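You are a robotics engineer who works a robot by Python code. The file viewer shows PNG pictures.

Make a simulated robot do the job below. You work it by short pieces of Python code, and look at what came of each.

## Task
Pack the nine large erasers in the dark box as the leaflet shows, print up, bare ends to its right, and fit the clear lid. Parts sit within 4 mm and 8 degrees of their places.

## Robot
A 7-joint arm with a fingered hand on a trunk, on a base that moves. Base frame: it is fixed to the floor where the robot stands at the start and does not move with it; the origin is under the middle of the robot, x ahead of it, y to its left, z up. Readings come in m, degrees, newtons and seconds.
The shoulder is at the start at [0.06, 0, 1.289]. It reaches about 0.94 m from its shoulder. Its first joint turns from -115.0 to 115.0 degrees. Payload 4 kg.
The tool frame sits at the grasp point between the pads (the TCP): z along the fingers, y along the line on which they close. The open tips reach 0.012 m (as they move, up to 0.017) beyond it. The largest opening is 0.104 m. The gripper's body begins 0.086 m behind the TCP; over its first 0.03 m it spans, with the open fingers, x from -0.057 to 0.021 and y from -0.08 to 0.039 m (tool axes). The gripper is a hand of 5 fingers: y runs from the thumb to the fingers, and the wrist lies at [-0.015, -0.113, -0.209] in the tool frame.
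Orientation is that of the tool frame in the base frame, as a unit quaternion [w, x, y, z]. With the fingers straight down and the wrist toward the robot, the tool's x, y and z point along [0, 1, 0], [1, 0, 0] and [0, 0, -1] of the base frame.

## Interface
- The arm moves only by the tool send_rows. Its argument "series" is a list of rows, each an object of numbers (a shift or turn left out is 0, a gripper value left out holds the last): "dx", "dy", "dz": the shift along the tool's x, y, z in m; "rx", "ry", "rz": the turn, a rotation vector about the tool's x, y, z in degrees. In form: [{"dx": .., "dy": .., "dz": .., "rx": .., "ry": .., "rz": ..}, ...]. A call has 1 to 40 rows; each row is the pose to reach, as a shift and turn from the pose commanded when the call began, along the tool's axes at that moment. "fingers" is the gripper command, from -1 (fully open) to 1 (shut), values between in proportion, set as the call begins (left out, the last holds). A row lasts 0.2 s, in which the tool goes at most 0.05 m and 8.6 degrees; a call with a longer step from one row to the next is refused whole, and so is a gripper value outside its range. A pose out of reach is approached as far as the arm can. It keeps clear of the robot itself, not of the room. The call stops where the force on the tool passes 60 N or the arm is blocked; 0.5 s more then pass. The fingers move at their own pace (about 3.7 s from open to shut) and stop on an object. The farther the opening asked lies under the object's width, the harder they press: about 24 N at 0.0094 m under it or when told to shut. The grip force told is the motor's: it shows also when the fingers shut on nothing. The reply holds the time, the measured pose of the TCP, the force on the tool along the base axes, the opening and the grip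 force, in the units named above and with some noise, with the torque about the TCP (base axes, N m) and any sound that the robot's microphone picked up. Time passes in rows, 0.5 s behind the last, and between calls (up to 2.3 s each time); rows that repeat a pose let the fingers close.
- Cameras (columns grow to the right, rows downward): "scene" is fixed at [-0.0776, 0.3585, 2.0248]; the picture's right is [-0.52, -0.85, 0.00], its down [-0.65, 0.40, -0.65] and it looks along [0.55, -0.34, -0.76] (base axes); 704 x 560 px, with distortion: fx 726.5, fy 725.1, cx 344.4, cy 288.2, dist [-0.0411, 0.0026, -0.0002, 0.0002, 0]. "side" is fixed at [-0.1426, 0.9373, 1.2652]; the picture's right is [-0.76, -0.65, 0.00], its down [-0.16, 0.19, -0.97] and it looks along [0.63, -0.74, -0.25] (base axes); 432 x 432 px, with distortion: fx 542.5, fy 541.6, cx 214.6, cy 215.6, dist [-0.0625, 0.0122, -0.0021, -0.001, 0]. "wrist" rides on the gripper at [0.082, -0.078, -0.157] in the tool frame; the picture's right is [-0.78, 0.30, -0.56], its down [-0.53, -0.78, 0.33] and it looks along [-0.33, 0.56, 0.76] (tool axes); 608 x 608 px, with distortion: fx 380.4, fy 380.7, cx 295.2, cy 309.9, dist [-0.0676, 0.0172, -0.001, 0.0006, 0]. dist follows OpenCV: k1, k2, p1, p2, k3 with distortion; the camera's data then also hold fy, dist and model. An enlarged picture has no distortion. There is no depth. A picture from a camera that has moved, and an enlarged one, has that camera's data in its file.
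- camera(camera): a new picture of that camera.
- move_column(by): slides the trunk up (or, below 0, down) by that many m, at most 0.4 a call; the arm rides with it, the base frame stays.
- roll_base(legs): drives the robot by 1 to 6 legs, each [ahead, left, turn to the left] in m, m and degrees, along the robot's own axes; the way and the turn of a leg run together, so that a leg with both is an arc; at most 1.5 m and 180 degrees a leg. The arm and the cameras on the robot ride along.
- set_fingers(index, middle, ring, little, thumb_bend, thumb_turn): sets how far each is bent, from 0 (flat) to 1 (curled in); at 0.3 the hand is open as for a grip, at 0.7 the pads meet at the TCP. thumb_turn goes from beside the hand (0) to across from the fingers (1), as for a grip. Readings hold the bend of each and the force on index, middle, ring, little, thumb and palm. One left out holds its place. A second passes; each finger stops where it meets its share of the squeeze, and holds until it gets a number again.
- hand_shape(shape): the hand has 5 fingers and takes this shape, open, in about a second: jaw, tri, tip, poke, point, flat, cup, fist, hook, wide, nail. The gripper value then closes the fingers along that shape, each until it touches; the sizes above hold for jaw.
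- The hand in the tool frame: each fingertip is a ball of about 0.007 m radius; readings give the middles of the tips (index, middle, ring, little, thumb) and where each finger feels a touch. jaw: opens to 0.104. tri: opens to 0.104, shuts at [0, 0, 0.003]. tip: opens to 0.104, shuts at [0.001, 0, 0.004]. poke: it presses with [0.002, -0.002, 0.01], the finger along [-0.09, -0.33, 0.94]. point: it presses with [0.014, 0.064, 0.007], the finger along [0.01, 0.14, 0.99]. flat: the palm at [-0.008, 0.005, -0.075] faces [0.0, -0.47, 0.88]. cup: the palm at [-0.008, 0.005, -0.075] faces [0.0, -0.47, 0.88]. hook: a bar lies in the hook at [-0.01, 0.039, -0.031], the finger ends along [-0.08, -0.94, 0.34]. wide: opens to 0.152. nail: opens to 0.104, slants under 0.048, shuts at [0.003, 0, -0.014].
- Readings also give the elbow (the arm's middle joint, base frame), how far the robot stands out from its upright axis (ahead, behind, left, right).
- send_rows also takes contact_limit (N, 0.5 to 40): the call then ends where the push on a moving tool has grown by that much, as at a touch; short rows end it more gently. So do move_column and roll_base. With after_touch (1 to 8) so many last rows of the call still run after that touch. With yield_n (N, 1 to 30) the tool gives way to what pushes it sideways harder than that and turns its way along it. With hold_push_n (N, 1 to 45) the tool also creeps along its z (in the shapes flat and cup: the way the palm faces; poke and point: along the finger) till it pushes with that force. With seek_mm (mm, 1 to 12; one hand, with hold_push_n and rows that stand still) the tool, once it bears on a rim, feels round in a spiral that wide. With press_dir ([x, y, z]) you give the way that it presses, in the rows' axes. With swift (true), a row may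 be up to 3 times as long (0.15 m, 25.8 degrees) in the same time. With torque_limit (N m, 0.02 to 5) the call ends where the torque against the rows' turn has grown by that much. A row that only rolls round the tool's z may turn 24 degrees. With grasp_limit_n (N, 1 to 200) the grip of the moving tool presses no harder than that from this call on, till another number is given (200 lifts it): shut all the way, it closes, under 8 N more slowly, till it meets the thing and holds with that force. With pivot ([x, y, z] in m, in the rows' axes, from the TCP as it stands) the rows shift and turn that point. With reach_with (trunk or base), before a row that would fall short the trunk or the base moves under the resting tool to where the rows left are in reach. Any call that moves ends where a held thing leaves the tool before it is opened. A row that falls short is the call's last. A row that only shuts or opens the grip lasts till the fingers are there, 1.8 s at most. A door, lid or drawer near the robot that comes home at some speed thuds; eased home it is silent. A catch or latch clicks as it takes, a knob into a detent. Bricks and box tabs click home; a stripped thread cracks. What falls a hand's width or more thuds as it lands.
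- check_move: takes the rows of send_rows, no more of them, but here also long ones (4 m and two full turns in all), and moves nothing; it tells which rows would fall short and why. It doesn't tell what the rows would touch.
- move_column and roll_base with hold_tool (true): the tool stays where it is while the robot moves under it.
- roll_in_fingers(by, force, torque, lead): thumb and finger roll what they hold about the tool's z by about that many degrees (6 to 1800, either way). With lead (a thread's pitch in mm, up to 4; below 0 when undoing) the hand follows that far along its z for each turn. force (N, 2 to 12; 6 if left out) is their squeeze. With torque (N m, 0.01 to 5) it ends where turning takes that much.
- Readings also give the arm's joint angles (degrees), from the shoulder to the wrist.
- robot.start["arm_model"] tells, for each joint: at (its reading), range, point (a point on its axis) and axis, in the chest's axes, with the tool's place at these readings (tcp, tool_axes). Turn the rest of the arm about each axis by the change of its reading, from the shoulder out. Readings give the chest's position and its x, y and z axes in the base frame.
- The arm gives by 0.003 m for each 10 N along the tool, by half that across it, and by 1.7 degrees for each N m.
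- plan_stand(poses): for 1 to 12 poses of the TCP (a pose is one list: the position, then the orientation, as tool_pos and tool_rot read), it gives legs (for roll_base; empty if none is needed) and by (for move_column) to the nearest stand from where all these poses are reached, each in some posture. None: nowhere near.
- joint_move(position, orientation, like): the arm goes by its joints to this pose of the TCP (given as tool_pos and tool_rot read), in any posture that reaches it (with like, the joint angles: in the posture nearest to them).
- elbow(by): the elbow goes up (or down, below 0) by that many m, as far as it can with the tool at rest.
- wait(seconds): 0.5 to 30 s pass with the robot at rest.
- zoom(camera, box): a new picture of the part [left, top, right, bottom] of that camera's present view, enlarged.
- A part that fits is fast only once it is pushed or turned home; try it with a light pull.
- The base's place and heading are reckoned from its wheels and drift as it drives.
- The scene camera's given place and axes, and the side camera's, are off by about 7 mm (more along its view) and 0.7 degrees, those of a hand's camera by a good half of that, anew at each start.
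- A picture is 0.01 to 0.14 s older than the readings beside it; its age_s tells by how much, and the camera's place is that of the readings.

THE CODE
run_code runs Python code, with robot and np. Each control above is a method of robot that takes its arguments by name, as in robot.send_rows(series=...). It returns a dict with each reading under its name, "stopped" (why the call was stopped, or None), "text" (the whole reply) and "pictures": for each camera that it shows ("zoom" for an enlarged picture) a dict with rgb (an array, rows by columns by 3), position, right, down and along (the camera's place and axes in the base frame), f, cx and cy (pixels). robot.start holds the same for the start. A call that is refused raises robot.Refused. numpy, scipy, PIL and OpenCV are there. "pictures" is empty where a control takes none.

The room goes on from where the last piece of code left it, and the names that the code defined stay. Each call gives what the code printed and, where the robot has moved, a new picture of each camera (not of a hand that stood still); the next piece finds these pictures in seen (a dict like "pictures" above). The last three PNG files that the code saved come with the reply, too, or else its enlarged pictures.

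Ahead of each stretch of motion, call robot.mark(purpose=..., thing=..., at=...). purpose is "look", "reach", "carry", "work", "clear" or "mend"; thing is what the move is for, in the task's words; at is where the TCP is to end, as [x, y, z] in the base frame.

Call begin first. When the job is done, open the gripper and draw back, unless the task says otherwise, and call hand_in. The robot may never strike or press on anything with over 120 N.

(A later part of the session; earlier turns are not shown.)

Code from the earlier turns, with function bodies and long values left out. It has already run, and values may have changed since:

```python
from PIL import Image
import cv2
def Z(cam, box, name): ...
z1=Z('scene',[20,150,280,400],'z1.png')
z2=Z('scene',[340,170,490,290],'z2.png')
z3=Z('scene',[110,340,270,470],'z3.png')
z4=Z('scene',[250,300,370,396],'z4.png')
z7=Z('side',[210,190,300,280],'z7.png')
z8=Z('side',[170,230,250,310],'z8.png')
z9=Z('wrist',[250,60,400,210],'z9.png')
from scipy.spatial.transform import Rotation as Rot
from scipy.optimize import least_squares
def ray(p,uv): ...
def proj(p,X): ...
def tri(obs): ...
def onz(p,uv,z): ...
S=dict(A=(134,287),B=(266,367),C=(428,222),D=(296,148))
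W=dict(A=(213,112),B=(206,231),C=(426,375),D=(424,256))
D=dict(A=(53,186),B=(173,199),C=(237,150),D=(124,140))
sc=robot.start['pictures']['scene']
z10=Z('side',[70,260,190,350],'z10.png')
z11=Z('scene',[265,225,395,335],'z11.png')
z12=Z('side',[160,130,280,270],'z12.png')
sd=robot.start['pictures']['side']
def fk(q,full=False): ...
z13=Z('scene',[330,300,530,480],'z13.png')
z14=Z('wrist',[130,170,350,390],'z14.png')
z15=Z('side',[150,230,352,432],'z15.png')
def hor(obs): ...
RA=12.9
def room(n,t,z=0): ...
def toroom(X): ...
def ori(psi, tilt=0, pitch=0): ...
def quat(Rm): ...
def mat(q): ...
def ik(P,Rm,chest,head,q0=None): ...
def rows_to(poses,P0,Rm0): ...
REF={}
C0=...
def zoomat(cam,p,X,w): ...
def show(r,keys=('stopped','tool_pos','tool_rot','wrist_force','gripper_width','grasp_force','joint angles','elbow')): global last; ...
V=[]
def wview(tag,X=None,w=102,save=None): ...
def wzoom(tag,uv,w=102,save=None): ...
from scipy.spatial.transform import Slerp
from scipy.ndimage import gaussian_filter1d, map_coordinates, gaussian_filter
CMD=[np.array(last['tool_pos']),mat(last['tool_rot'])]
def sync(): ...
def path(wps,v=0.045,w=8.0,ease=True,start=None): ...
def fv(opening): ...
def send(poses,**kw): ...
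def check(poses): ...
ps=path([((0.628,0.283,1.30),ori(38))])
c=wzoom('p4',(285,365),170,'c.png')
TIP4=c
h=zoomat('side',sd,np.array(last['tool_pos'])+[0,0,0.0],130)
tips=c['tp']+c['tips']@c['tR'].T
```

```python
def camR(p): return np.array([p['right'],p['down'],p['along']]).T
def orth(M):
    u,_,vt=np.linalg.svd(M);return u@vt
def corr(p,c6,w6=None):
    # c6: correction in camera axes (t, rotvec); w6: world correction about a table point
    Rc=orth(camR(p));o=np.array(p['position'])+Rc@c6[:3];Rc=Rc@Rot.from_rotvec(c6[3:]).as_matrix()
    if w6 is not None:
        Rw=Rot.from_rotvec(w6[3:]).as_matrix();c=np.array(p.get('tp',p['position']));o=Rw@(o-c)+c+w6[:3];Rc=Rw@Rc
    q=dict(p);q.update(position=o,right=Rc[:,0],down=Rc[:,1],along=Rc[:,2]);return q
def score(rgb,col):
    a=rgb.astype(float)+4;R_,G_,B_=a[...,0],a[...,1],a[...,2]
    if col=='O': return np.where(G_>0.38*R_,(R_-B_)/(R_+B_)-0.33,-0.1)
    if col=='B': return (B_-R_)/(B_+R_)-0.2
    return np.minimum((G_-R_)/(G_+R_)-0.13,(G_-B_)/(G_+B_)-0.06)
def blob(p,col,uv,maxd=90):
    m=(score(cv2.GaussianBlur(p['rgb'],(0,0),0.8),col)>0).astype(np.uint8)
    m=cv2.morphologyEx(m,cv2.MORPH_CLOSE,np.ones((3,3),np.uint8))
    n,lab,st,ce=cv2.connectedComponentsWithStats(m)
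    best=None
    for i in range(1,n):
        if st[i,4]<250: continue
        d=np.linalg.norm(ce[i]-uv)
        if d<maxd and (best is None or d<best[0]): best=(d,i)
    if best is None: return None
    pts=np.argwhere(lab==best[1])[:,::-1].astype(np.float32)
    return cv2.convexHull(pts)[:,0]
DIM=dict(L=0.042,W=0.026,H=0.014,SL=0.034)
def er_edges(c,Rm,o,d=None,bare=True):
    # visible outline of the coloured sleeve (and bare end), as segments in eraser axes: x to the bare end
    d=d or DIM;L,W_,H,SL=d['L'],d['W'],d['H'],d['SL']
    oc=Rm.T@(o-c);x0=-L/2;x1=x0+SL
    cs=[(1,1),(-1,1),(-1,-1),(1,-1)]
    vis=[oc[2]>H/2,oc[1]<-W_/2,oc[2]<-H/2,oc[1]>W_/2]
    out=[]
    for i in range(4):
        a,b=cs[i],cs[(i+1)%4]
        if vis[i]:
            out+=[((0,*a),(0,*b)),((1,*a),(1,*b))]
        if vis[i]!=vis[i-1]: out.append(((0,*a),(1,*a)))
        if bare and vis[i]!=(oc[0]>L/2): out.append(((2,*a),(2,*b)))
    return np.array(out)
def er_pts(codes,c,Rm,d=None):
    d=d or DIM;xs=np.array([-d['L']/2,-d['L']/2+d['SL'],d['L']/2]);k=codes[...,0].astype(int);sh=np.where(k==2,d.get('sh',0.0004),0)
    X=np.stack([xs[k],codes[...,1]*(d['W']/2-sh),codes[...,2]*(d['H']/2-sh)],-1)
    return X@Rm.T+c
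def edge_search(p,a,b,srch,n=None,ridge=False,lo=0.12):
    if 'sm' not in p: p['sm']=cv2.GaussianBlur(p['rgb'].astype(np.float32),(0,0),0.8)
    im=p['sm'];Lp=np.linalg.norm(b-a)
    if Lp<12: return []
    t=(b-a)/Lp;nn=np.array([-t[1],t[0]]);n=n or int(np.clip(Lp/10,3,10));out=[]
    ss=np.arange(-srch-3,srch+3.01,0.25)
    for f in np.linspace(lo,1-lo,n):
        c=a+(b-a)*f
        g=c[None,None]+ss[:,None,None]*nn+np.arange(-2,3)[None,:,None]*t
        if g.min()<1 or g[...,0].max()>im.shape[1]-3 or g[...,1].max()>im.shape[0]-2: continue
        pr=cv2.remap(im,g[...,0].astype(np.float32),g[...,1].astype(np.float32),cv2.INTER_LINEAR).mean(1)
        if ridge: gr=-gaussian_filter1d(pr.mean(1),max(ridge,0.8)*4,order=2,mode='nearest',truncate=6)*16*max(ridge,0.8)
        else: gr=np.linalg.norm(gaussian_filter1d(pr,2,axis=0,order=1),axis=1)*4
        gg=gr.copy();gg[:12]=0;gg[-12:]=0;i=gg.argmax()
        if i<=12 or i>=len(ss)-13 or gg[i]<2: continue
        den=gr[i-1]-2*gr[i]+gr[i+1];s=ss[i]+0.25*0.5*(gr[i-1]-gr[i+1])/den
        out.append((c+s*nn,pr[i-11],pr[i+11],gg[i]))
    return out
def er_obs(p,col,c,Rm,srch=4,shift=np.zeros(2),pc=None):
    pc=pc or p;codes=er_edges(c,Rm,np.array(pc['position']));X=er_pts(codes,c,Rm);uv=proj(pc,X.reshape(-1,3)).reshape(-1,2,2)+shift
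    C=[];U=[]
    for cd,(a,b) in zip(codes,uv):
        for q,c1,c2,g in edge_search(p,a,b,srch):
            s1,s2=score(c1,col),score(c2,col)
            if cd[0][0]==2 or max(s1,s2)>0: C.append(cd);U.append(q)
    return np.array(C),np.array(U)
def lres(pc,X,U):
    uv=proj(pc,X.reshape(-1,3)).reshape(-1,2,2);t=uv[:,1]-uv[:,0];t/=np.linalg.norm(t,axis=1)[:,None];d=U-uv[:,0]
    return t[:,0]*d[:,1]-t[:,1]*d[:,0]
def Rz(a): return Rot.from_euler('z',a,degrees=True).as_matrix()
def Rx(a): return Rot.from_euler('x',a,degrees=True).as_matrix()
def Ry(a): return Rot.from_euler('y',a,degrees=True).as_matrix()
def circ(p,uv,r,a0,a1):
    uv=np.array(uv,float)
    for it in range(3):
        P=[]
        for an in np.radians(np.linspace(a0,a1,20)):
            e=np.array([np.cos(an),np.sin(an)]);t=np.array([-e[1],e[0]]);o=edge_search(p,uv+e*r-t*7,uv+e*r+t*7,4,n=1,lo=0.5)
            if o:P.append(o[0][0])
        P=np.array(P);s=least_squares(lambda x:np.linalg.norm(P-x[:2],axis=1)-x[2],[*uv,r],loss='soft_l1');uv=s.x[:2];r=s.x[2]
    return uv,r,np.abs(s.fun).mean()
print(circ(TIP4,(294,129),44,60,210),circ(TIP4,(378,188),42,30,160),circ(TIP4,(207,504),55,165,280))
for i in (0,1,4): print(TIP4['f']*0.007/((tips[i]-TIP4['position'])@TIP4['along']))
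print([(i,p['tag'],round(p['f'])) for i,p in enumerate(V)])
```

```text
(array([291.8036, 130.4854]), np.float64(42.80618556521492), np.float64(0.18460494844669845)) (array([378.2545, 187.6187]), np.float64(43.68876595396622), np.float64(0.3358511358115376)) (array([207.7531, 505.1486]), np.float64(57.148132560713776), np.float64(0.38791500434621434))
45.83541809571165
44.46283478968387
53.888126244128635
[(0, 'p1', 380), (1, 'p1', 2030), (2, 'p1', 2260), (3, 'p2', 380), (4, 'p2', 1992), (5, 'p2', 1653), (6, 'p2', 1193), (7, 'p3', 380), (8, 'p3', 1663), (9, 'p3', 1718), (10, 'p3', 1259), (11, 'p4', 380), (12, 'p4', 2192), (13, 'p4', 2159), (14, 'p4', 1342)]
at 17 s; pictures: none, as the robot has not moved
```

```python
for (cam,k),p in REF.items():
    p['cam']=cam
    if cam=='wrist': p['tag']='p0';p['tp']=np.array(robot.start['tool_pos'])
for p in V: p['cam']='wrist'
YAW0=dict(G1=-76.1,O1=177.9,B1=34.8,O2=-153.4,G2=133.1,G3=80.4,B2=137.1,B3=-74.3,O3=-51.9)
PAR={};SIG={};PRI={}
def addpar(k,v,s): PAR[k]=np.array(v,float);PRI[k]=np.array(v,float);SIG[k]=np.array(s,float)*np.ones(len(v))
rad=np.radians
addpar('wrist',np.zeros(6),[.004]*3+[rad(.4)]*3);addpar('scene',np.zeros(6),[.012]*3+[rad(1)]*3);addpar('side',np.zeros(6),[.012]*3+[rad(1)]*3)
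addpar('odo',np.zeros(3),[.01,.01,1.0]);addpar('zt',[0.79],.03);addpar('dim',[.042,.026,.014,.034],.003)
addpar('fs',np.zeros(3),0.003)
for k,y in YAW0.items(): addpar(k,[*C0[k],y],[.05,.05,10])
def cal(p,PP=None):
    PP=PP or PAR;cam=p.get('cam','wrist')
    q=corr(p,PP[cam],PP.get(p.get('tag')))
    s=1+PP['fs'][['wrist','scene','side'].index(cam)];q['f']=p['f']*s
    if 'fy' in p:q['fy']=p['fy']*s
    if p.get('tag') in('p0','p1'):
        Ro=Rz(PP['odo'][2]);c=np.array([.33,-.19,0]);q['position']=Ro@(q['position']-c)+c+[*PP['odo'][:2],0]
        for a in('right','down','along'): q[a]=Ro@q[a]
    return q
def dims(PP=None):
    PP=PP or PAR;return dict(zip(('L','W','H','SL'),PP['dim']))
def erpose(k,PP=None):
    PP=PP or PAR;x,y,a=PP[k];d=dims(PP)
    if k in('O2','G3e'): return np.array([x,y,PP['zt'][0]+d['W']/2]),Rz(a)@Rx(90)
    return np.array([x,y,PP['zt'][0]+d['H']/2]),Rz(a)
def hullc(P):
    M=cv2.moments(cv2.convexHull(np.array(P,np.float32)));return np.array([M['m10'],M['m01']])/M['m00'],M['m00']
def slv(k,pc,PP=None):
    c,Rm=erpose(k,PP);cd=er_edges(c,Rm,pc['position'],dims(PP),bare=False);return hullc(proj(pc,er_pts(cd,c,Rm,dims(PP)).reshape(-1,3)))
PICS=[p for p in list(REF.values())+V if 'dist' not in p]
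for t in('p0','p1','p2','p3','p4'): addpar(t,np.zeros(6),[.0004]*3+[rad(.08)]*3)
TIPO=[(TIP4,tips[0],(291.8,130.5),3),(TIP4,tips[1],(378.3,187.6),3),(TIP4,tips[4],(207.8,505.1),4),
      (REF['side','h4'],tips[0],(322/2,484/2),1.5),(REF['side','h4'],tips[4],(524/2,475/2),1.5)]
def solve(fun,keys,**kw):
    idx=np.cumsum([0]+[len(PAR[k]) for k in keys])
    def un(x):
        PP=dict(PAR)
        for i,k in enumerate(keys): PP[k]=PRI[k]+x[idx[i]:idx[i+1]]*SIG[k]
        return PP
    def f(x):
        r=fun(un(x));r=np.sign(r)*np.sqrt(4*np.log1p(r*r/4));return np.r_[r,x]
    s=least_squares(f,np.concatenate([(PAR[k]-PRI[k])/SIG[k] for k in keys]),x_scale='jac',max_nfev=kw.get('n',25),diff_step=None)
    PAR.update(un(s.x));sd_=np.sqrt(np.diag(np.linalg.inv(s.jac.T@s.jac)))
    return s,{k:sd_[idx[i]:idx[i+1]]*SIG[k] for i,k in enumerate(keys)}
CO=[]
for p in PICS:
    for k in YAW0:
        uv,A=slv(k,cal(p));H_,W_=p['rgb'].shape[:2]
        if not(0<uv[0]<W_ and 0<uv[1]<H_): continue
        b=blob(p,k[0],uv,110)
        if b is None or b.min()<2 or b[:,0].max()>W_-3 or b[:,1].max()>H_-3: continue
        ub,Ab=hullc(b)
        if 0.85<Ab/A<1.15: CO.append((p,k,ub))
        print(p['cam'],p.get('tag'),k,(ub-uv).round(0),round(Ab/A,2))
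def tipres(PP): return np.concatenate([(proj(cal(p,PP) if p['cam']!='wrist' else cal({**p,'tag':None},PP),X)[0]-uv)/s for p,X,uv,s in TIPO])
def f1(PP): return np.r_[np.concatenate([(slv(k,cal(p,PP),PP)[0]-ub)/8 for p,k,ub in CO]),tipres(PP)/4]
```

```text
scene None O1 [0. 0.] 0.95
scene None B1 [-2.  0.] 0.97
scene None O2 [ 2. -2.] 0.94
scene None G2 [ 0. -2.] 0.92
scene None G3 [-1.  1.] 0.98
side None O1 [34. 17.] 0.82
side None B1 [32. 21.] 0.91
side None O2 [34. 19.] 0.92
side None G2 [35. 14.] 0.48
side None G3 [43. 25.] 0.47
scene None G1 [-0. -1.] 0.97
scene None O1 [0. 0.] 0.95
scene None B1 [-2.  0.] 0.97
side None G1 [35. 20.] 0.85
side None O1 [34. 17.] 0.83
side None G3 [43. 25.] 0.46
side None G1 [35. 20.] 0.86
scene None B2 [-2.  1.] 0.98
scene None B3 [-2. -0.] 0.98
side None B2 [30. 14.] 0.77
side None B3 [30. 16.] 0.9
side None O3 [31. 16.] 0.86
scene None B3 [-2. -0.] 0.98
scene None O3 [-2.  0.] 0.95
side None B2 [30. 14.] 0.76
side None B3 [30. 16.] 0.9
side None O3 [31. 16.] 0.87
wrist p0 B1 [-42. -10.] 1.0
wrist p0 O2 [-34.  -4.] 0.99
wrist p0 G2 [-33.  -0.] 1.03
wrist p0 G3 [-31.  -5.] 1.01
wrist p0 G1 [-41. -19.] 1.02
wrist p0 O1 [-44. -25.] 0.86
side None B2 [23. 10.] 0.71
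side None B3 [24. 12.] 0.86
side None O3 [24. 12.] 0.83
wrist p1 G1 [-44.  49.] 0.3
wrist p1 O1 [-44.  26.] 1.01
wrist p2 G1 [-92.  44.] 1.03
wrist p2 B1 [-83.  52.] 1.04
wrist p2 O2 [-75.  56.] 1.03
wrist p2 G2 [-69.  54.] 1.05
wrist p2 G3 [-64.  46.] 1.02
wrist p3 B3 [-82.  11.] 1.0
wrist p3 O3 [-86.   8.] 1.02
wrist p3 B2 [-69.   6.] 1.0
wrist p3 B3 [ 78. -54.] 0.09
at 17 s; pictures: none, as the robot has not moved
```

```python
import time
keys=['wrist','scene','side','odo','zt']+list(YAW0)
for it in range(2):
    s,sd_=solve(f1,keys)
    CO=[]
    for p in PICS:
        for k in YAW0:
            uv,A=slv(k,cal(p));H_,W_=p['rgb'].shape[:2]
            if not(0<uv[0]<W_ and 0<uv[1]<H_): continue
            b=blob(p,k[0],uv,50)
            if b is None or b.min()<2 or b[:,0].max()>W_-3 or b[:,1].max()>H_-3: continue
            ub,Ab=hullc(b)
            if 0.82<Ab/A<1.15: CO.append((p,k,ub))
    print(len(CO),s.cost)
for k in keys: print(k,PAR[k],sd_[k])
def gather(srch,pairs):
    EO=[]
    for p,k in pairs:
        DIM.update(dims());c,Rm=erpose(k);C,U=er_obs(p,k[0],c,Rm,srch*(2 if p.get('tag')=='p4' else 1),pc=cal(p))
        if len(C)>10: EO.append((p,k,C,U))
    return EO
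def f2(PP):
    cc={};out=[];d=dims(PP)
    for p,k,C,U in EO:
        if id(p) not in cc: cc[id(p)]=cal(p,PP)
        out.append(lres(cc[id(p)],er_pts(C,*erpose(k,PP),d),U)/0.8)
    return np.r_[np.concatenate(out),tipres(PP)]
PAIRS=[(p,k) for p,k,_ in CO]
keys2=keys+['dim','p0','p1','p2','p3','p4','fs']
t0=time.time()
for sr in (5,3):
    EO=gather(sr,PAIRS);s,sd_=solve(f2,keys2,n=12);print(len(s.fun),s.cost,np.median(np.abs(s.fun)),time.time()-t0)
for k in keys2: print(k,PAR[k],sd_[k])
print(tipres(PAR))
```

```text
29 153.89324030657147
27 57.64005306536178
wrist [ 0.0024  0.0048 -0.0019 -0.0046  0.0035 -0.0002] [0.0016 0.0017 0.0036 0.0057 0.0055 0.0069]
scene [ 0.      0.0001  0.     -0.0002  0.0001 -0.0001] [0.012  0.0085 0.012  0.0008 0.0018 0.0124]
side [ 0.0012 -0.0012  0.0119  0.002  -0.0014  0.0141] [0.0029 0.0037 0.0111 0.0053 0.0045 0.0107]
odo [-0.0007 -0.0025 -0.0624] [0.0069 0.0076 0.7606]
zt [0.7894] [0.0014]
G1 [  0.8945  -0.274  -75.7771] [ 0.0034  0.0034 10.    ]
O1 [  0.8102  -0.2827 177.9183] [ 0.0033  0.0015 10.    ]
B1 [ 0.8017 -0.3884 34.8105] [ 0.0074  0.0023 10.    ]
O2 [   0.8014   -0.4465 -153.2677] [ 0.05    0.0306 10.    ]
G2 [  0.8376  -0.5144 133.1   ] [ 0.0068  0.05   10.    ]
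G3 [ 0.9111 -0.5093 80.4   ] [ 0.05  0.05 10.  ]
B2 [  0.7827   0.2805 137.1718] [ 0.0058  0.0051 10.    ]
B3 [  0.6579   0.218  -74.3003] [ 0.0022  0.0018 10.    ]
O3 [  0.6343   0.2823 -51.8938] [ 0.05    0.0014 10.    ]
581 448.3637297235341 0.4454719098913255 1.9089572429656982
552 171.21300613345207 0.3456177057633346 3.7084758281707764
wrist [ 0.0021  0.0035 -0.0058 -0.0117  0.0039 -0.0091] [0.0007 0.0011 0.0021 0.0047 0.0035 0.0046]
scene [0.0019 0.0049 0.0017 0.0019 0.0034 0.0058] [0.0069 0.0063 0.0078 0.0033 0.0062 0.0074]
side [ 0.0069 -0.0044 -0.0051  0.0069 -0.0034 -0.006 ] [0.0099 0.0096 0.0104 0.0091 0.0092 0.0117]
odo [ 0.005  -0.0027 -0.677 ] [0.005  0.0071 0.585 ]
zt [0.7928] [0.0033]
G1 [  0.8861  -0.2802 -76.0672] [0.0067 0.0089 0.8916]
O1 [  0.8019  -0.2872 177.1155] [0.0064 0.0084 0.5777]
B1 [ 0.793  -0.3909 32.3918] [0.0068 0.0091 0.5876]
O2 [   0.7924   -0.4496 -154.7702] [0.0071 0.0094 0.6987]
G2 [  0.8285  -0.5167 132.5454] [0.0076 0.0101 0.6207]
G3 [ 0.9006 -0.5113 78.2272] [0.0078 0.0104 0.9367]
B2 [  0.7782   0.2753 135.5154] [0.0063 0.0053 0.6029]
B3 [  0.653   0.213 -75.475] [0.0054 0.005  0.6219]
O3 [  0.6305   0.2787 -53.1127] [0.0056 0.0046 0.5826]
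dim [0.0415 0.0259 0.0138 0.0338] [0.0003 0.0002 0.0001 0.0003]
p0 [ 0.     -0.      0.     -0.0004  0.0003 -0.0001] [0.0004 0.0004 0.0004 0.0014 0.0014 0.0014]
p1 [-0. -0.  0.  0. -0. -0.] [0.0004 0.0004 0.0004 0.0014 0.0014 0.0014]
p2 [-0. -0. -0.  0. -0.  0.] [0.0004 0.0004 0.0004 0.0014 0.0014 0.0014]
p3 [-0.  0.  0.  0. -0.  0.] [0.0004 0.0004 0.0004 0.0014 0.0014 0.0014]
p4 [-0. -0. -0.  0.  0. -0.] [0.0004 0.0004 0.0004 0.0014 0.0014 0.0014]
fs [-0.0005 -0.0006 -0.0004] [0.0029 0.0027 0.003 ]
[ 0.1801 -0.512  -0.4839 -0.203   0.354   1.291  -0.4215  0.1836  0.5073 -0.226 ]
at 17 s; pictures: none, as the robot has not moved
```

```python
def solve(fun,keys,robust=True,n=25):
    idx=np.cumsum([0]+[len(PAR[k]) for k in keys])
    def un(x):
        PP=dict(PAR)
        for i,k in enumerate(keys): PP[k]=PRI[k]+x[idx[i]:idx[i+1]]*SIG[k]
        return PP
    x=np.concatenate([(PAR[k]-PRI[k])/SIG[k] for k in keys])
    for it in range(n):
        r=fun(un(x));J=np.empty((len(r),len(x)))
        for j in range(len(x)):
            xx=x.copy();xx[j]+=1e-4;J[:,j]=(fun(un(xx))-r)/1e-4
        dx=np.zeros(len(x))
        for inner in range(8 if robust else 1):
            w=1/(1+(r+J@dx)**2/4) if robust else np.ones(len(r))
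            Hs=J.T@(J*w[:,None])+np.eye(len(x));dx=-np.linalg.solve(Hs,J.T@(w*r)+x)
        x=x+dx
        if np.abs(J@dx).max()<0.05: break
    PAR.update(un(x));sd_=np.sqrt(np.diag(np.linalg.inv(Hs)));r=fun(PAR)
    return r,{k:sd_[idx[i]:idx[i+1]]*SIG[k] for i,k in enumerate(keys)}
def slc(k,PP):
    c,Rm=erpose(k,PP);return c+Rm@[-0.004,0,0]
def f1(PP): return np.r_[np.concatenate([(proj(cal(p,PP),slc(k,PP))[0]-ub)/4 for p,k,ub in CO]),tipres(PP)]
def assoc(pics,md,names=None):
    CO=[]
    for p in pics:
        for k in names or YAW0:
            uv,A=slv(k,cal(p));H_,W_=p['rgb'].shape[:2]
            if not(0<uv[0]<W_ and 0<uv[1]<H_): continue
            b=blob(p,k[0],uv,md)
            if b is None or b.min()<2 or b[:,0].max()>W_-3 or b[:,1].max()>H_-3: continue
            ub,Ab=hullc(b)
            if 0.82<Ab/A<1.2: CO.append((p,k,ub))
    return CO
for md in (170,40):
    CO=assoc(PICS,md);r,sd_=solve(f1,keys,robust=md<100);print(len(CO),np.abs(r).max(),np.median(np.abs(r)))
PAIRS=[(p,k) for p,k,_ in CO];print([(p['cam'],p.get('tag'),k) for p,k in PAIRS])
for sr in (6,4,3):
    EO=gather(sr,PAIRS);r,sd_=solve(f2,keys2,n=6);print(len(r),np.median(np.abs(r)))
for k in keys2: print(k,PAR[k],sd_[k])
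print(tipres(PAR))
def draw(p,segs,name,scale=1,col=(255,0,255)):
    im=cv2.resize(p['rgb'],None,fx=scale,fy=scale,interpolation=cv2.INTER_CUBIC).copy()
    uv=(proj(cal(p),np.array(segs).reshape(-1,3)).reshape(-1,2,2)+0.5)*scale-0.5
    for a,b in uv: cv2.line(im,tuple(np.round(a*16).astype(int).tolist()),tuple(np.round(b*16).astype(int).tolist()),col,1,cv2.LINE_AA,4)
    Image.fromarray(im).save(name)
def ersegs(p,ks):
    return np.concatenate([er_pts(er_edges(*erpose(k),cal(p)['position'],dims()),*erpose(k),dims()) for k in ks])
draw(V[12],ersegs(V[12],['O3']),'a.png');draw(V[5],ersegs(V[5],['B1','O2','G2','G3']),'b.png')
```

```text
42 1.1632462751774995 0.23983332320015194
40 1.2689817896961273 0.2517463320373352
[('scene', None, 'O1'), ('scene', None, 'B1'), ('scene', None, 'O2'), ('scene', None, 'G2'), ('scene', None, 'G3'), ('side', None, 'B1'), ('side', None, 'O2'), ('scene', None, 'G1'), ('scene', None, 'O1'), ('scene', None, 'B1'), ('side', None, 'G1'), ('side', None, 'G1'), ('scene', None, 'B2'), ('scene', None, 'B3'), ('side', None, 'B3'), ('side', None, 'O3'), ('scene', None, 'B3'), ('scene', None, 'O3'), ('side', None, 'B3'), ('side', None, 'O3'), ('wrist', 'p0', 'B1'), ('wrist', 'p0', 'O2'), ('wrist', 'p0', 'G2'), ('wrist', 'p0', 'G3'), ('wrist', 'p0', 'G1'), ('side', None, 'B3'), ('side', None, 'O3'), ('wrist', 'p1', 'O1'), ('wrist', 'p2', 'G1'), ('wrist', 'p2', 'O1'), ('wrist', 'p2', 'B1'), ('wrist', 'p2', 'O2'), ('wrist', 'p2', 'G2'), ('wrist', 'p2', 'G3'), ('wrist', 'p3', 'B2'), ('wrist', 'p3', 'B3'), ('wrist', 'p3', 'O3'), ('wrist', 'p3', 'B2'), ('wrist', 'p4', 'O3'), ('wrist', 'p4', 'B3')]
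1318 0.3020901617599883
1519 0.24802181839162177
1537 0.22869980422973057
wrist [ 0.0022  0.0053 -0.0044 -0.0034  0.0037 -0.0053] [0.0004 0.0004 0.0011 0.0012 0.0011 0.0012]
scene [ 0.0058  0.0075  0.0014 -0.0057  0.0037  0.002 ] [0.0015 0.0016 0.0032 0.0011 0.0012 0.001 ]
side [ 0.0025 -0.0054  0.0001  0.0047  0.0011  0.0006] [0.0018 0.0013 0.0039 0.0008 0.0015 0.0009]
odo [-0.0004 -0.0002 -0.0763] [0.001  0.0009 0.0894]
zt [0.8007] [0.0008]
G1 [  0.8641  -0.2676 -74.6906] [0.0009 0.0007 0.1648]
O1 [  0.7801  -0.2779 178.3063] [0.0009 0.0007 0.1632]
B1 [ 0.7691 -0.3786 32.41  ] [0.001  0.0008 0.1702]
O2 [   0.7688   -0.4365 -153.7815] [0.001  0.0008 0.2045]
G2 [  0.804   -0.5027 132.7564] [0.0011 0.0009 0.185 ]
G3 [ 0.878  -0.4972 79.7657] [0.0012 0.0009 0.235 ]
B2 [  0.7535   0.2796 135.6064] [0.0007 0.0005 0.1998]
B3 [  0.6343   0.2186 -73.5605] [0.0007 0.0004 0.1131]
O3 [  0.6081   0.2824 -52.9171] [0.0007 0.0004 0.1114]
dim [0.0411 0.0257 0.0138 0.0334] [0. 0. 0. 0.]
p0 [ 0.0002  0.      0.0002  0.0014  0.0019 -0.0002] [0.0004 0.0004 0.0003 0.0009 0.001  0.0012]
p1 [-0.0002 -0.      0.     -0.0002  0.001  -0.0003] [0.0004 0.0004 0.0004 0.0012 0.0011 0.0013]
p2 [-0.0001  0.0002  0.0003 -0.0011 -0.001   0.0003] [0.0004 0.0004 0.0003 0.001  0.0012 0.0009]
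p3 [ 0.0002  0.0001  0.0001  0.0002 -0.0009  0.0008] [0.0004 0.0004 0.0003 0.001  0.001  0.0009]
p4 [ 0.0001 -0.0002 -0.0006  0.0011 -0.0008 -0.0007] [0.0003 0.0003 0.0003 0.0012 0.0013 0.001 ]
fs [-0.001  -0.0033 -0.0016] [0.0014 0.0021 0.0022]
[ 0.0876 -0.6241 -0.3238 -0.1827  0.3951  1.7199 -0.8945  0.5792  0.321  -0.3427]
at 17 s; pictures: a.png, b.png
```

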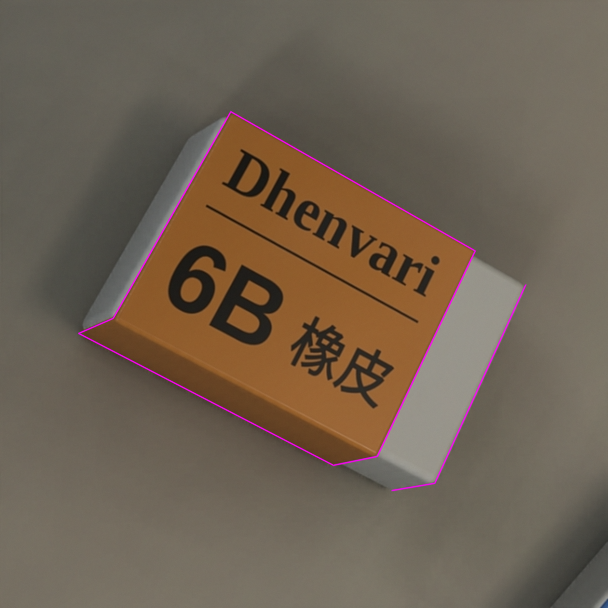

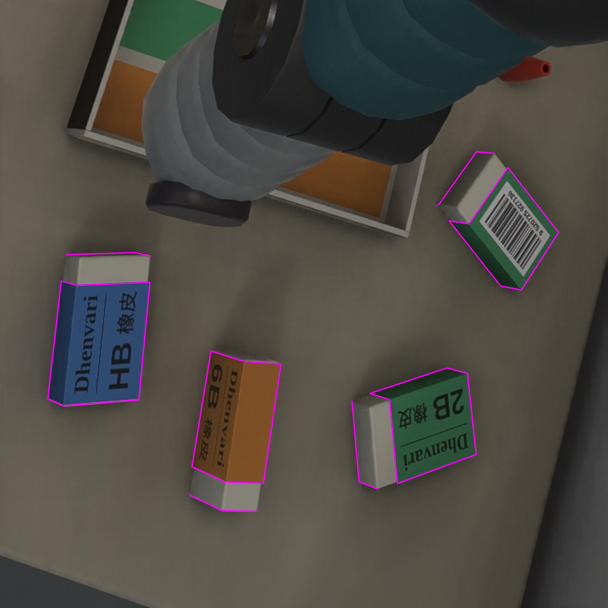

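```python
for p in (z1,z2,z3,z4,z11,z13): p['cam']='scene'
for p in (z7,z8,z10,z12,z15): p['cam']='side'
for p in (z9,z14): p['cam']='wrist';p['tag']='p0';p['tp']=np.array(robot.start['tool_pos'])
sc['cam']='scene';sd['cam']='side'
ZT=PAR['zt'][0]
Bc=np.array([tri([(cal(z2),S[k]),(cal(z9),W[k]),(cal(z7),D[k])])[0] for k in 'ABCD']);print(Bc)
Lc=np.array([tri([(cal(z4),a),(cal(z8),b)])[0] for a,b in [((76,353),(66,253)),((257,495),(245,281)),((528,252),(360,186)),((348,121),(192,163))]]);print(Lc)
def rectpar(P):
    ax=(P[2]+P[3]-P[0]-P[1])/2;return [*P.mean(0)[:2],np.degrees(np.arctan2(ax[1],ax[0]))],[np.linalg.norm(ax),np.linalg.norm((P[0]+P[3]-P[1]-P[2])/2),P[:,2].mean()-ZT]
a,b=rectpar(Bc);addpar('box',a,[.02,.02,5]);addpar('bdim',[b[0]+.001,b[1]+.001,b[2],0.0015],.003);print(a,b)
a,b=rectpar(Lc);addpar('lid',a,[.02,.02,5]);addpar('ldim',[b[0],b[1],b[2],b[0]-0.012,b[1]-0.006],.003);print(a,b)
CS=np.array([(-1,1),(-1,-1),(1,-1),(1,1)])
def rect(l,w,z): 
    P=np.c_[CS*[l/2,w/2],np.full(4,z)];return np.stack([P,np.roll(P,-1,0)],1)  # left, front, right, back
def boxsegs(PP=None,key='box'):
    PP=PP or PAR;l,w,h,t=PP['bdim'];x,y,a=PP[key][:3]
    return np.concatenate([rect(l-t,w-t,h),rect(l,w,0)])@Rz(a).T+[x,y,PP['zt'][0]]
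def lidsegs(PP=None):
    PP=PP or PAR;l,w,h,li,wi=PP['ldim'];x,y,a=PP['lid']
    return np.concatenate([rect(l,w,h),rect(li,wi,h)])@Rz(a).T+[x,y,PP['zt'][0]]
def box_obs(p,sr):
    pc=cal(p);sg=boxsegs();uv=proj(pc,sg.reshape(-1,3)).reshape(-1,2,2);I=[];U=[];c=sg.mean((0,1))
    pxmm=pc['f']*0.001/np.linalg.norm(c-pc['position'])
    for i,(a,b) in enumerate(uv):
        m=sg[i].mean(0)
        if i>=4 and (m-c)[:2]@(pc['position']-m)[:2]/np.linalg.norm((m-c)[:2])<0.2*np.linalg.norm(pc['position']-m): continue
        for q,c1,c2,g in edge_search(p,a,b,sr,n=16,ridge=(0.5*pxmm if i<4 else False),lo=0.05): I.append(i);U.append(q)
    return np.array(I),np.array(U)
def lid_obs(p,sr):
    pc=cal(p);uv=proj(pc,lidsegs().reshape(-1,3)).reshape(-1,2,2);I=[];U=[]
    for i,(a,b) in enumerate(uv):
        for q,c1,c2,g in edge_search(p,a,b,sr,n=14,lo=0.08):
            if (c1.sum()<c2.sum())==(i<4): I.append(i);U.append(q)
    return np.array(I),np.array(U)
BP=[REF['scene','R'],REF['side','R'],REF['wrist','R'],V[2],V[4],V[5]];LP=[REF['scene','lid'],REF['side','lid'],V[1],V[10]]
def f3(PP):
    sg=boxsegs(PP);lg=lidsegs(PP)
    return np.concatenate([lres(cal(p,PP),sg[I],U) for p,I,U in BO if len(I)]+[lres(cal(p,PP),lg[I],U) for p,I,U in LO if len(I)])/0.8
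for sr in (7,4,3):
    BO=[(p,*box_obs(p,sr)) for p in BP];LO=[(p,*lid_obs(p,sr)) for p in LP]
    r,sd_=solve(f3,['box','bdim','lid','ldim']);print([len(o[1]) for o in BO+LO],np.median(np.abs(r)))
keys3=keys2+['box','bdim','lid','ldim']
r,sd_=solve(lambda PP:np.r_[f2(PP),f3(PP)],keys3,n=5)
for k in keys3: print(k,(PAR[k]*1000).round(2) if k in('bdim','ldim','dim','zt') else PAR[k])
ZT=PAR['zt'][0]
draw(V[2],boxsegs(),'a.png');draw(V[10],lidsegs(),'b.png')
OB=dict(redcone=onz(cal(z2),(361,144),ZT),bluecone=onz(cal(z3),(375,244),ZT),bluecap=onz(cal(z3),(588,269),ZT),redcap=onz(cal(z3),(125,330),ZT),
 redconetop=tri([(cal(z2),(365,106)),(cal(z7),(160,115))])[0],redcaptop=tri([(cal(z3),(102,272)),(cal(z10),(56,172))])[0],
 refillR=tri([(cal(z11),(142,123)),(cal(z12),(93,242))])[0],refillB=tri([(cal(z11),(293,28)),(cal(z12),(142,225))])[0],
 tabR1=onz(cal(V[5]),(607,252),ZT),tabR2=onz(cal(V[5]),(520,605),ZT),tabF1=onz(cal(V[5]),(0,556),ZT),tabF2=onz(cal(V[5]),(150,607),ZT),
 wall1=onz(cal(z13),(388,270),0),wall2=onz(cal(z13),(478,342),0),wall3=onz(cal(z14),(267,438),0),frame=onz(cal(z13),(449,459),0),frame2=onz(cal(z14),(143,524),0),door=onz(cal(z13),(580,545),0),
 leafBR=onz(cal(z2),(380,58),ZT),leafBL=onz(cal(z11),(160,213),ZT),leafTR=tri([(cal(sc),(383,67)),(cal(sd),(204,138))])[0],leaf1BL=onz(cal(sc),(107,391),ZT),rack=onz(cal(z11),(616,375),ZT))
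for k,v in OB.items(): print(k,v,toroom(v))
for k in list(YAW0)+['box','lid']: print(k,toroom([*PAR[k][:2],0])[:2],round(PAR[k][2]-RA,1))
```

```text
[[ 0.8869 -0.3079  0.8188]
 [ 0.8081 -0.3328  0.8192]
 [ 0.8486 -0.4589  0.8186]
 [ 0.9277 -0.4334  0.8185]]
[[ 0.6962  0.0661  0.8148]
 [ 0.6141  0.0409  0.8148]
 [ 0.6522 -0.0878  0.8145]
 [ 0.7352 -0.0629  0.8139]]
[np.float64(0.8678275298208944), np.float64(-0.3832579877492126), np.float64(-72.09539580384656)] [np.float64(0.1322089543048565), np.float64(0.08283874379726104), np.float64(0.018075500845165404)]
[np.float64(0.6744340364406076), np.float64(-0.010936963799053546), np.float64(-73.34890481723353)] [np.float64(0.13454469002709527), np.float64(0.08631417594100547), np.float64(0.01384591861695983)]
[95, 95, 91, 73, 42, 33, 111, 54, 97, 68] 0.2893714412318349
[96, 95, 91, 69, 41, 32, 112, 94, 97, 69] 0.2969003899069336
[96, 95, 91, 69, 40, 32, 112, 112, 97, 72] 0.3044244551673714
wrist [ 0.0025  0.0053 -0.0045 -0.0029  0.0018 -0.0062]
scene [ 0.007   0.0064  0.0031 -0.0065  0.0027  0.0012]
side [ 0.0017 -0.0037  0.0089  0.0057  0.0014  0.0002]
odo [ 0.0004 -0.0011 -0.0894]
zt [801.06]
G1 [  0.8639  -0.2668 -74.6609]
O1 [  0.78    -0.2772 178.3797]
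B1 [ 0.769  -0.3778 32.4568]
O2 [   0.7687   -0.4357 -153.6976]
G2 [  0.804   -0.5016 132.8265]
G3 [ 0.8779 -0.4961 79.8129]
B2 [  0.753    0.2798 135.6825]
B3 [  0.6339   0.2187 -73.4793]
O3 [  0.6077   0.2824 -52.8407]
dim [41.06 25.64 13.74 33.37]
p0 [0.0001 0.0003 0.0002 0.0013 0.0014 0.0003]
p1 [-0.0001 -0.0003 -0.0003  0.0004  0.0014  0.0002]
p2 [ 0.      0.0001  0.0003 -0.0006 -0.0013 -0.0003]
p3 [ 0.0003  0.0003  0.0004 -0.0006 -0.0011  0.0009]
p4 [-0.0002 -0.0003 -0.0006  0.0009 -0.0008 -0.0009]
fs [-0.0011 -0.0041 -0.0055]
box [  0.8681  -0.382  -71.8792]
bdim [132.07  84.08  17.95   0.82]
lid [  0.6751  -0.0103 -73.3684]
ldim [134.32  86.44  13.39 122.47  80.61]
redcone [ 0.9276 -0.4741  0.8011] [ 0.7983 -0.6692  0.8011]
bluecone [0.6981 0.2159 0.8011] [0.7287 0.0546 0.8011]
bluecap [0.636  0.1391 0.8011] [ 0.651  -0.0063  0.8011]
redcap [0.7153 0.3291 0.8011] [0.7707 0.1611 0.8011]
redconetop [ 0.927  -0.4738  0.8282] [ 0.7978 -0.6688  0.8282]
redcaptop [0.7148 0.3281 0.8507] [0.77   0.1603 0.8507]
refillR [ 0.8367 -0.0767  0.9333] [ 0.7984 -0.2616  0.9333]
refillB [ 0.8513 -0.1555  0.9327] [ 0.7951 -0.3416  0.9327]
tabR1 [ 0.898  -0.5526  0.8011] [ 0.7519 -0.7391  0.8011]
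tabR2 [ 0.7821 -0.5782  0.8011] [ 0.6333 -0.7382  0.8011]
tabF1 [ 0.705  -0.392   0.8011] [ 0.5997 -0.5395  0.8011]
tabF2 [ 0.7171 -0.4462  0.8011] [ 0.5994 -0.5951  0.8011]
wall1 [ 0.8273 -0.5797  0.    ] [ 0.677  -0.7498  0.    ]
wall2 [ 0.7093 -0.6071  0.    ] [ 0.5559 -0.7501  0.    ]
wall3 [ 0.8035 -0.5872  0.    ] [ 0.6521 -0.7518  0.    ]
frame [ 0.6193 -0.5011  0.    ] [ 0.4918 -0.6267  0.    ]
frame2 [ 0.6186 -0.4988  0.    ] [ 0.4916 -0.6243  0.    ]
door [ 0.4809 -0.5532  0.    ] [ 0.3452 -0.6466  0.    ]
leafBR [ 0.9769 -0.5212  0.8011] [ 0.8359 -0.7261  0.8011]
leafBL [ 0.8967 -0.1103  0.8011] [ 0.8494 -0.3077  0.8011]
leafTR [ 1.111  -0.4829  1.0699] [ 0.9751 -0.7188  1.0699]
leaf1BL [0.7999 0.3592 0.8011] [0.8599 0.1716 0.8011]
rack [ 0.7154 -0.2312  0.8011] [ 0.6458 -0.3851  0.8011]
G1 [ 0.7825 -0.453 ] -87.6
O1 [ 0.6984 -0.4443] 165.5
B1 [ 0.6653 -0.5399] 19.6
O2 [ 0.6521 -0.5963] -166.6
G2 [ 0.6717 -0.6685] 119.9
G3 [ 0.745  -0.6796] 66.9
B2 [0.7964 0.1047] 122.8
B3 [0.6667 0.0717] -86.4
O3 [0.6554 0.1396] -65.7
box [ 0.7609 -0.5661] -84.8
lid [ 0.6557 -0.1607] -86.3
at 17 s; pictures: a.png, b.png
```

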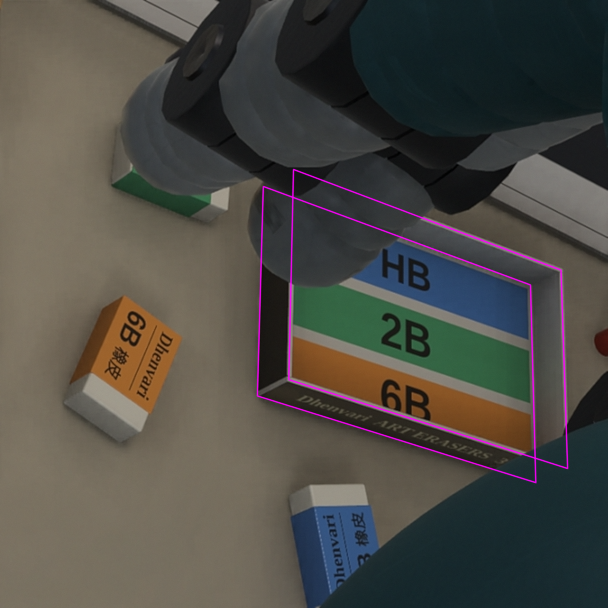

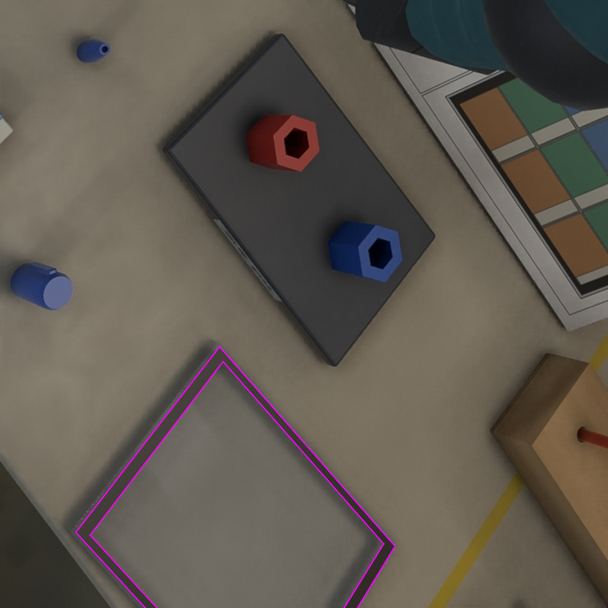

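```python
def mount():
    seen_={};
    for p in V:
        if 'dist' in p: seen_[p['tag']]=p
    ts=np.array([p['tR'].T@(p['position']-p['tp']) for p in seen_.values()]);rs=Rot.from_matrix([p['tR'].T@orth(camR(p)) for p in seen_.values()])
    return ts.mean(0),rs.mean().as_matrix(),ts.std(0),(rs*rs.mean().inv()).as_rotvec(degrees=True).std(0)
def tool_from_cam(p):
    mt,mR,_,_=mount();Rt=orth(camR(p))@mR.T;return p['position']-Rt@mt,Rt
print(mount())
x,y,a=PAR['O3'];G=np.array([x,y,ZT+0.0138]);RG=ori(a+90)
robot.mark(purpose='reach',thing='orange eraser',at=list(map(float,G)))
r=send(path([(G+[0,0,0.022],RG)],v=0.03))
pf=wview('p5');c,_=erpose('O3');a5=wzoom('p5',proj(cal(pf),c)[0],120,'a.png');b5=wzoom('p5',proj(cal(pf),erpose('B3')[0])[0],130)
print(tool_from_cam(pf)[0]-pf['tp'])
h=zoomat('side',cal(sd),G,72);h['cam']='side';REF['side','h5']=h;Image.fromarray(h['rgb']).resize((864,864),Image.BICUBIC).save('b.png')
tips5=pf['tp']+pf['tips']@pf['tR'].T;print(proj(cal(h),tips5)*2)
draw(a5,ersegs(a5,['O3']),'a.png')
```

```text
(array([ 0.0808, -0.0772, -0.1575]), array([[-0.776 , -0.5358, -0.3329],
       [ 0.2976, -0.7763,  0.5557],
       [-0.5562,  0.3321,  0.7618]]), array([0.0011, 0.0007, 0.0005]), array([0.0493, 0.0384, 0.0626]))
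{'stopped': None, 'tool_pos': [0.609, 0.2815, 0.8351], 'tool_rot': [-0.001, 0.444, 0.896, -0.002], 'wrist_force': [-0.9, -0.3, -0.8], 'gripper_width': 0.0427, 'grasp_force': 0.0, 'joint angles': [-20.4, 21.7, 44.1, 103.9, -57.9, 41.6, 73.1], 'elbow': [0.4925, -0.1067, 1.2134]}
  err mm [ 1.3365 -0.874  -1.7607] deg [-0.1543  0.2046  0.1206] tips [[0.0089, 0.029, 0.004], [-0.0088, 0.0292, 0.0044], [-0.0004, -0.0302, 0.0029]] [0.1, 0.0, 0.0, 0.1, 0.0, 0.0]
[-0.001   0.0003 -0.0009]
[[ 243.4528  355.2263]
 [ 265.6438  313.3759]
 [ 483.7439  -57.1925]
 [ 500.8278 -114.895 ]
 [ 610.2394  332.214 ]]
at 18 s; pictures: scene, wrist, side, b.png, a.png
```

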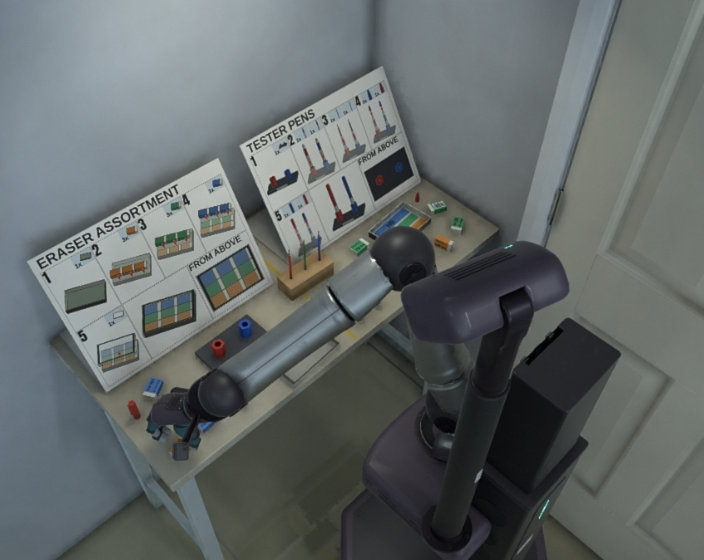

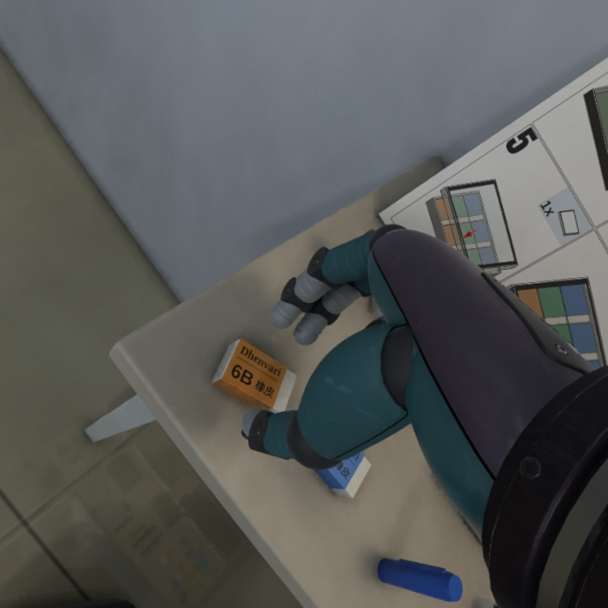

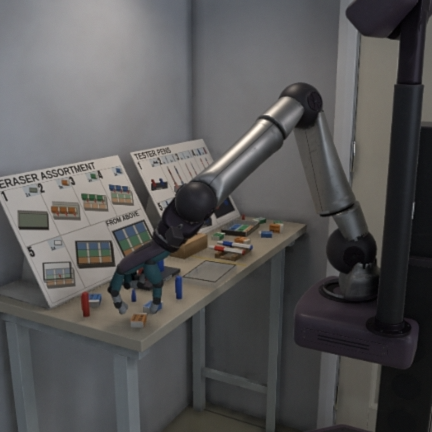

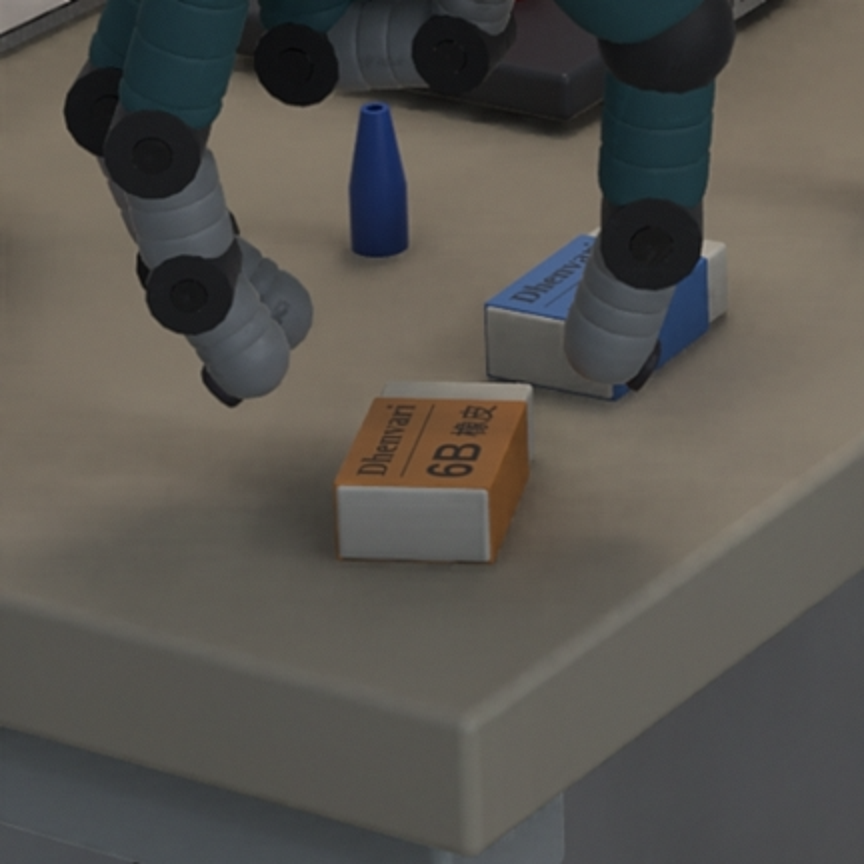

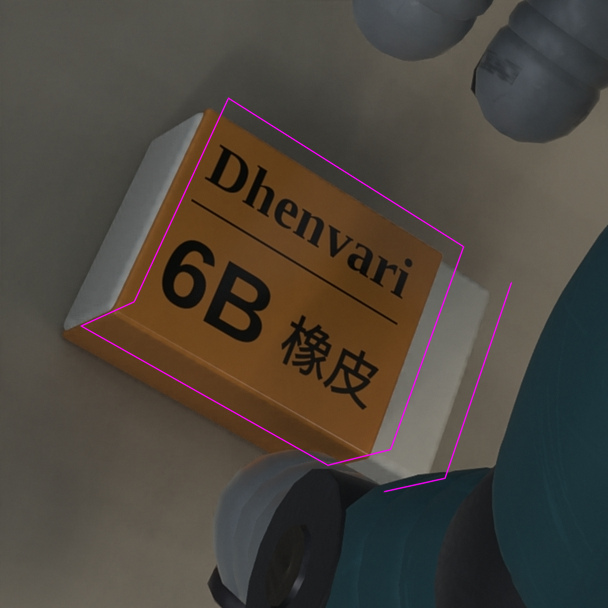

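```python
MT,MR,_,_=mount()
for p in list(REF.values())+[z9,z14]:
    if p.get('tag')=='p0': p['tR']=mat(robot.start['tool_rot'])
for p in V: p['cam']='wrist'
USE=1.0
def cal(p,PP=None):
    PP=PP or PAR;cam=p.get('cam','wrist')
    if cam=='wrist' and 'tR' in p:
        Rc=p['tR']@MR;o=p['tp']+p['tR']@MT
        if USE!=1: Rc=orth(USE*Rc+(1-USE)*camR(p));o=USE*o+(1-USE)*p['position']
        p={**p,'position':o,'right':Rc[:,0],'down':Rc[:,1],'along':Rc[:,2]}
    q=corr(p,PP[cam],PP.get(p.get('tag')))
    s=1+PP['fs'][['wrist','scene','side'].index(cam)];q['f']=p['f']*s
    if 'fy' in p:q['fy']=p['fy']*s
    if p.get('tag') in('p0','p1'):
        Ro=Rz(PP['odo'][2]);c=np.array([.33,-.19,0]);q['position']=Ro@(q['position']-c)+c+[*PP['odo'][:2],0]
        for a in('right','down','along'): q[a]=Ro@q[a]
    return q
for p in V:
    if 'dist' in p: print(p['tag'],p['tR'].T@(p['position']-p['tp'])*1000)
addpar('p5',np.zeros(6),[.003]*3+[rad(.1)]*3)
man=[((0,1,1),(207,107)),((1,1,1),(442,255)),((1,-1,1),(371,455)),((0,-1,1),(116,307)),((0,-1,-1),(62,331))]
r,_=solve(lambda PP:(proj(cal(a5,PP),er_pts(np.array([m[0] for m in man]),*erpose('O3'),dims()))-[m[1] for m in man]).ravel()/2,['p5'],robust=False);print(PAR['p5'],r)
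for sr in (5,4):
    E5=gather(sr,[(a5,'O3'),(b5,'B3')]);EOs=EO;EO=E5;r,_=solve(f2,['p5']);EO=EOs
EO=EO+E5;PAIRS+=[(a5,'O3'),(b5,'B3')]
print(circ(h,(124,179),20,-30,90),circ(h,(305,170),22,90,200))
TIPO+=[(h,tips5[0],tuple(circ(h,(124,179),20,-30,90)[0]),2),(h,tips5[4],tuple(circ(h,(305,170),22,90,200)[0]),2)]
keys3+=['p5']
for USE in (0.0,1.0):
    for t in('p0','p1','p2','p3','p4','p5'): SIG[t]=np.array([.0007]*3+[rad(.1)]*3)
    r,sd_=solve(lambda PP:np.r_[f2(PP),f3(PP)],keys3,n=6)
    print('USE',USE,sum(((PAR[t]/SIG[t])**2).sum() for t in('p0','p1','p2','p3','p4','p5')),np.sum(4*np.log1p(r*r/4)))
    for k in ['wrist','zt','dim','O3','box','p0','p1','p2','p3','p4','p5']: print(k,(PAR[k]*1000).round(2))
    print(tipres(PAR))
```

```text
p1 [  81.325   -78.1029 -157.1519]
p2 [  81.5203  -77.2619 -158.2056]
p3 [  81.3514  -77.1901 -156.8446]
p4 [  78.8603  -76.0667 -157.8182]
p5 [  81.7783  -78.0768 -156.3511]
[-0.0002  0.0002  0.0023  0.0002 -0.0003 -0.    ] [ 1.1337 -0.3535  0.5247 -0.7731 -0.9813 -0.117  -0.8671  0.7264  0.3128  0.3991]
(array([122.6515, 177.2148]), np.float64(21.898151319035545), np.float64(0.13655873288559045)) (array([302.5959, 169.8288]), np.float64(21.447093195213224), np.float64(0.1681195572199176))
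USE 0.0 16.87744053997564 563.5998255202439
wrist [ 2.73  5.24 -5.48 -2.34  1.61 -6.63]
zt [801.28]
dim [41.1  25.66 13.79 33.4 ]
O3 [   606.75    282.63 -52859.31]
box [   868.07   -382.14 -71828.21]
p0 [ 0.15  0.33  0.29  1.08  2.   -0.04]
p1 [-0.15 -0.34 -0.45  0.69  1.06  0.2 ]
p2 [-0.01  0.05  0.35 -0.86 -1.25 -0.14]
p3 [ 0.18  0.55  0.54 -0.74 -0.04  1.09]
p4 [-0.76 -0.03 -1.    0.9  -1.26 -0.86]
p5 [ 1.46  0.05  0.91  0.44 -0.87 -0.06]
[-0.1109 -0.0481 -0.6552  0.3365  0.0911  1.586  -1.8093  0.4815 -0.3952 -0.3973 -0.9887  0.0776  0.5505 -1.9374]
USE 1.0 23.313753123211036 564.6422237502273
wrist [ 4.97  5.22 -4.07 -3.89  2.49 -4.35]
zt [800.63]
dim [41.18 25.71 13.82 33.46]
O3 [   608.57    281.49 -53005.6 ]
box [   868.52   -385.15 -71977.4 ]
p0 [ 0.45  0.11  0.81 -0.28  0.2  -1.35]
p1 [-0.45 -0.12 -0.82  0.97  2.87  0.75]
p2 [-0.2   0.35  1.08 -0.82 -1.12  1.87]
p3 [-0.27  0.63  0.28 -0.27  1.17  0.32]
p4 [ 0.9  -1.18 -0.78  0.22 -2.2  -0.45]
p5 [-0.21  0.46 -0.57  1.48 -0.49 -1.18]
[ 0.0822 -0.4459 -0.3804 -0.1277  0.5197  1.4493 -1.4676  0.842  -0.0236 -0.1066 -0.48    0.5805  1.0961 -1.5429]
at 18 s; pictures: none, as the robot has not moved
```

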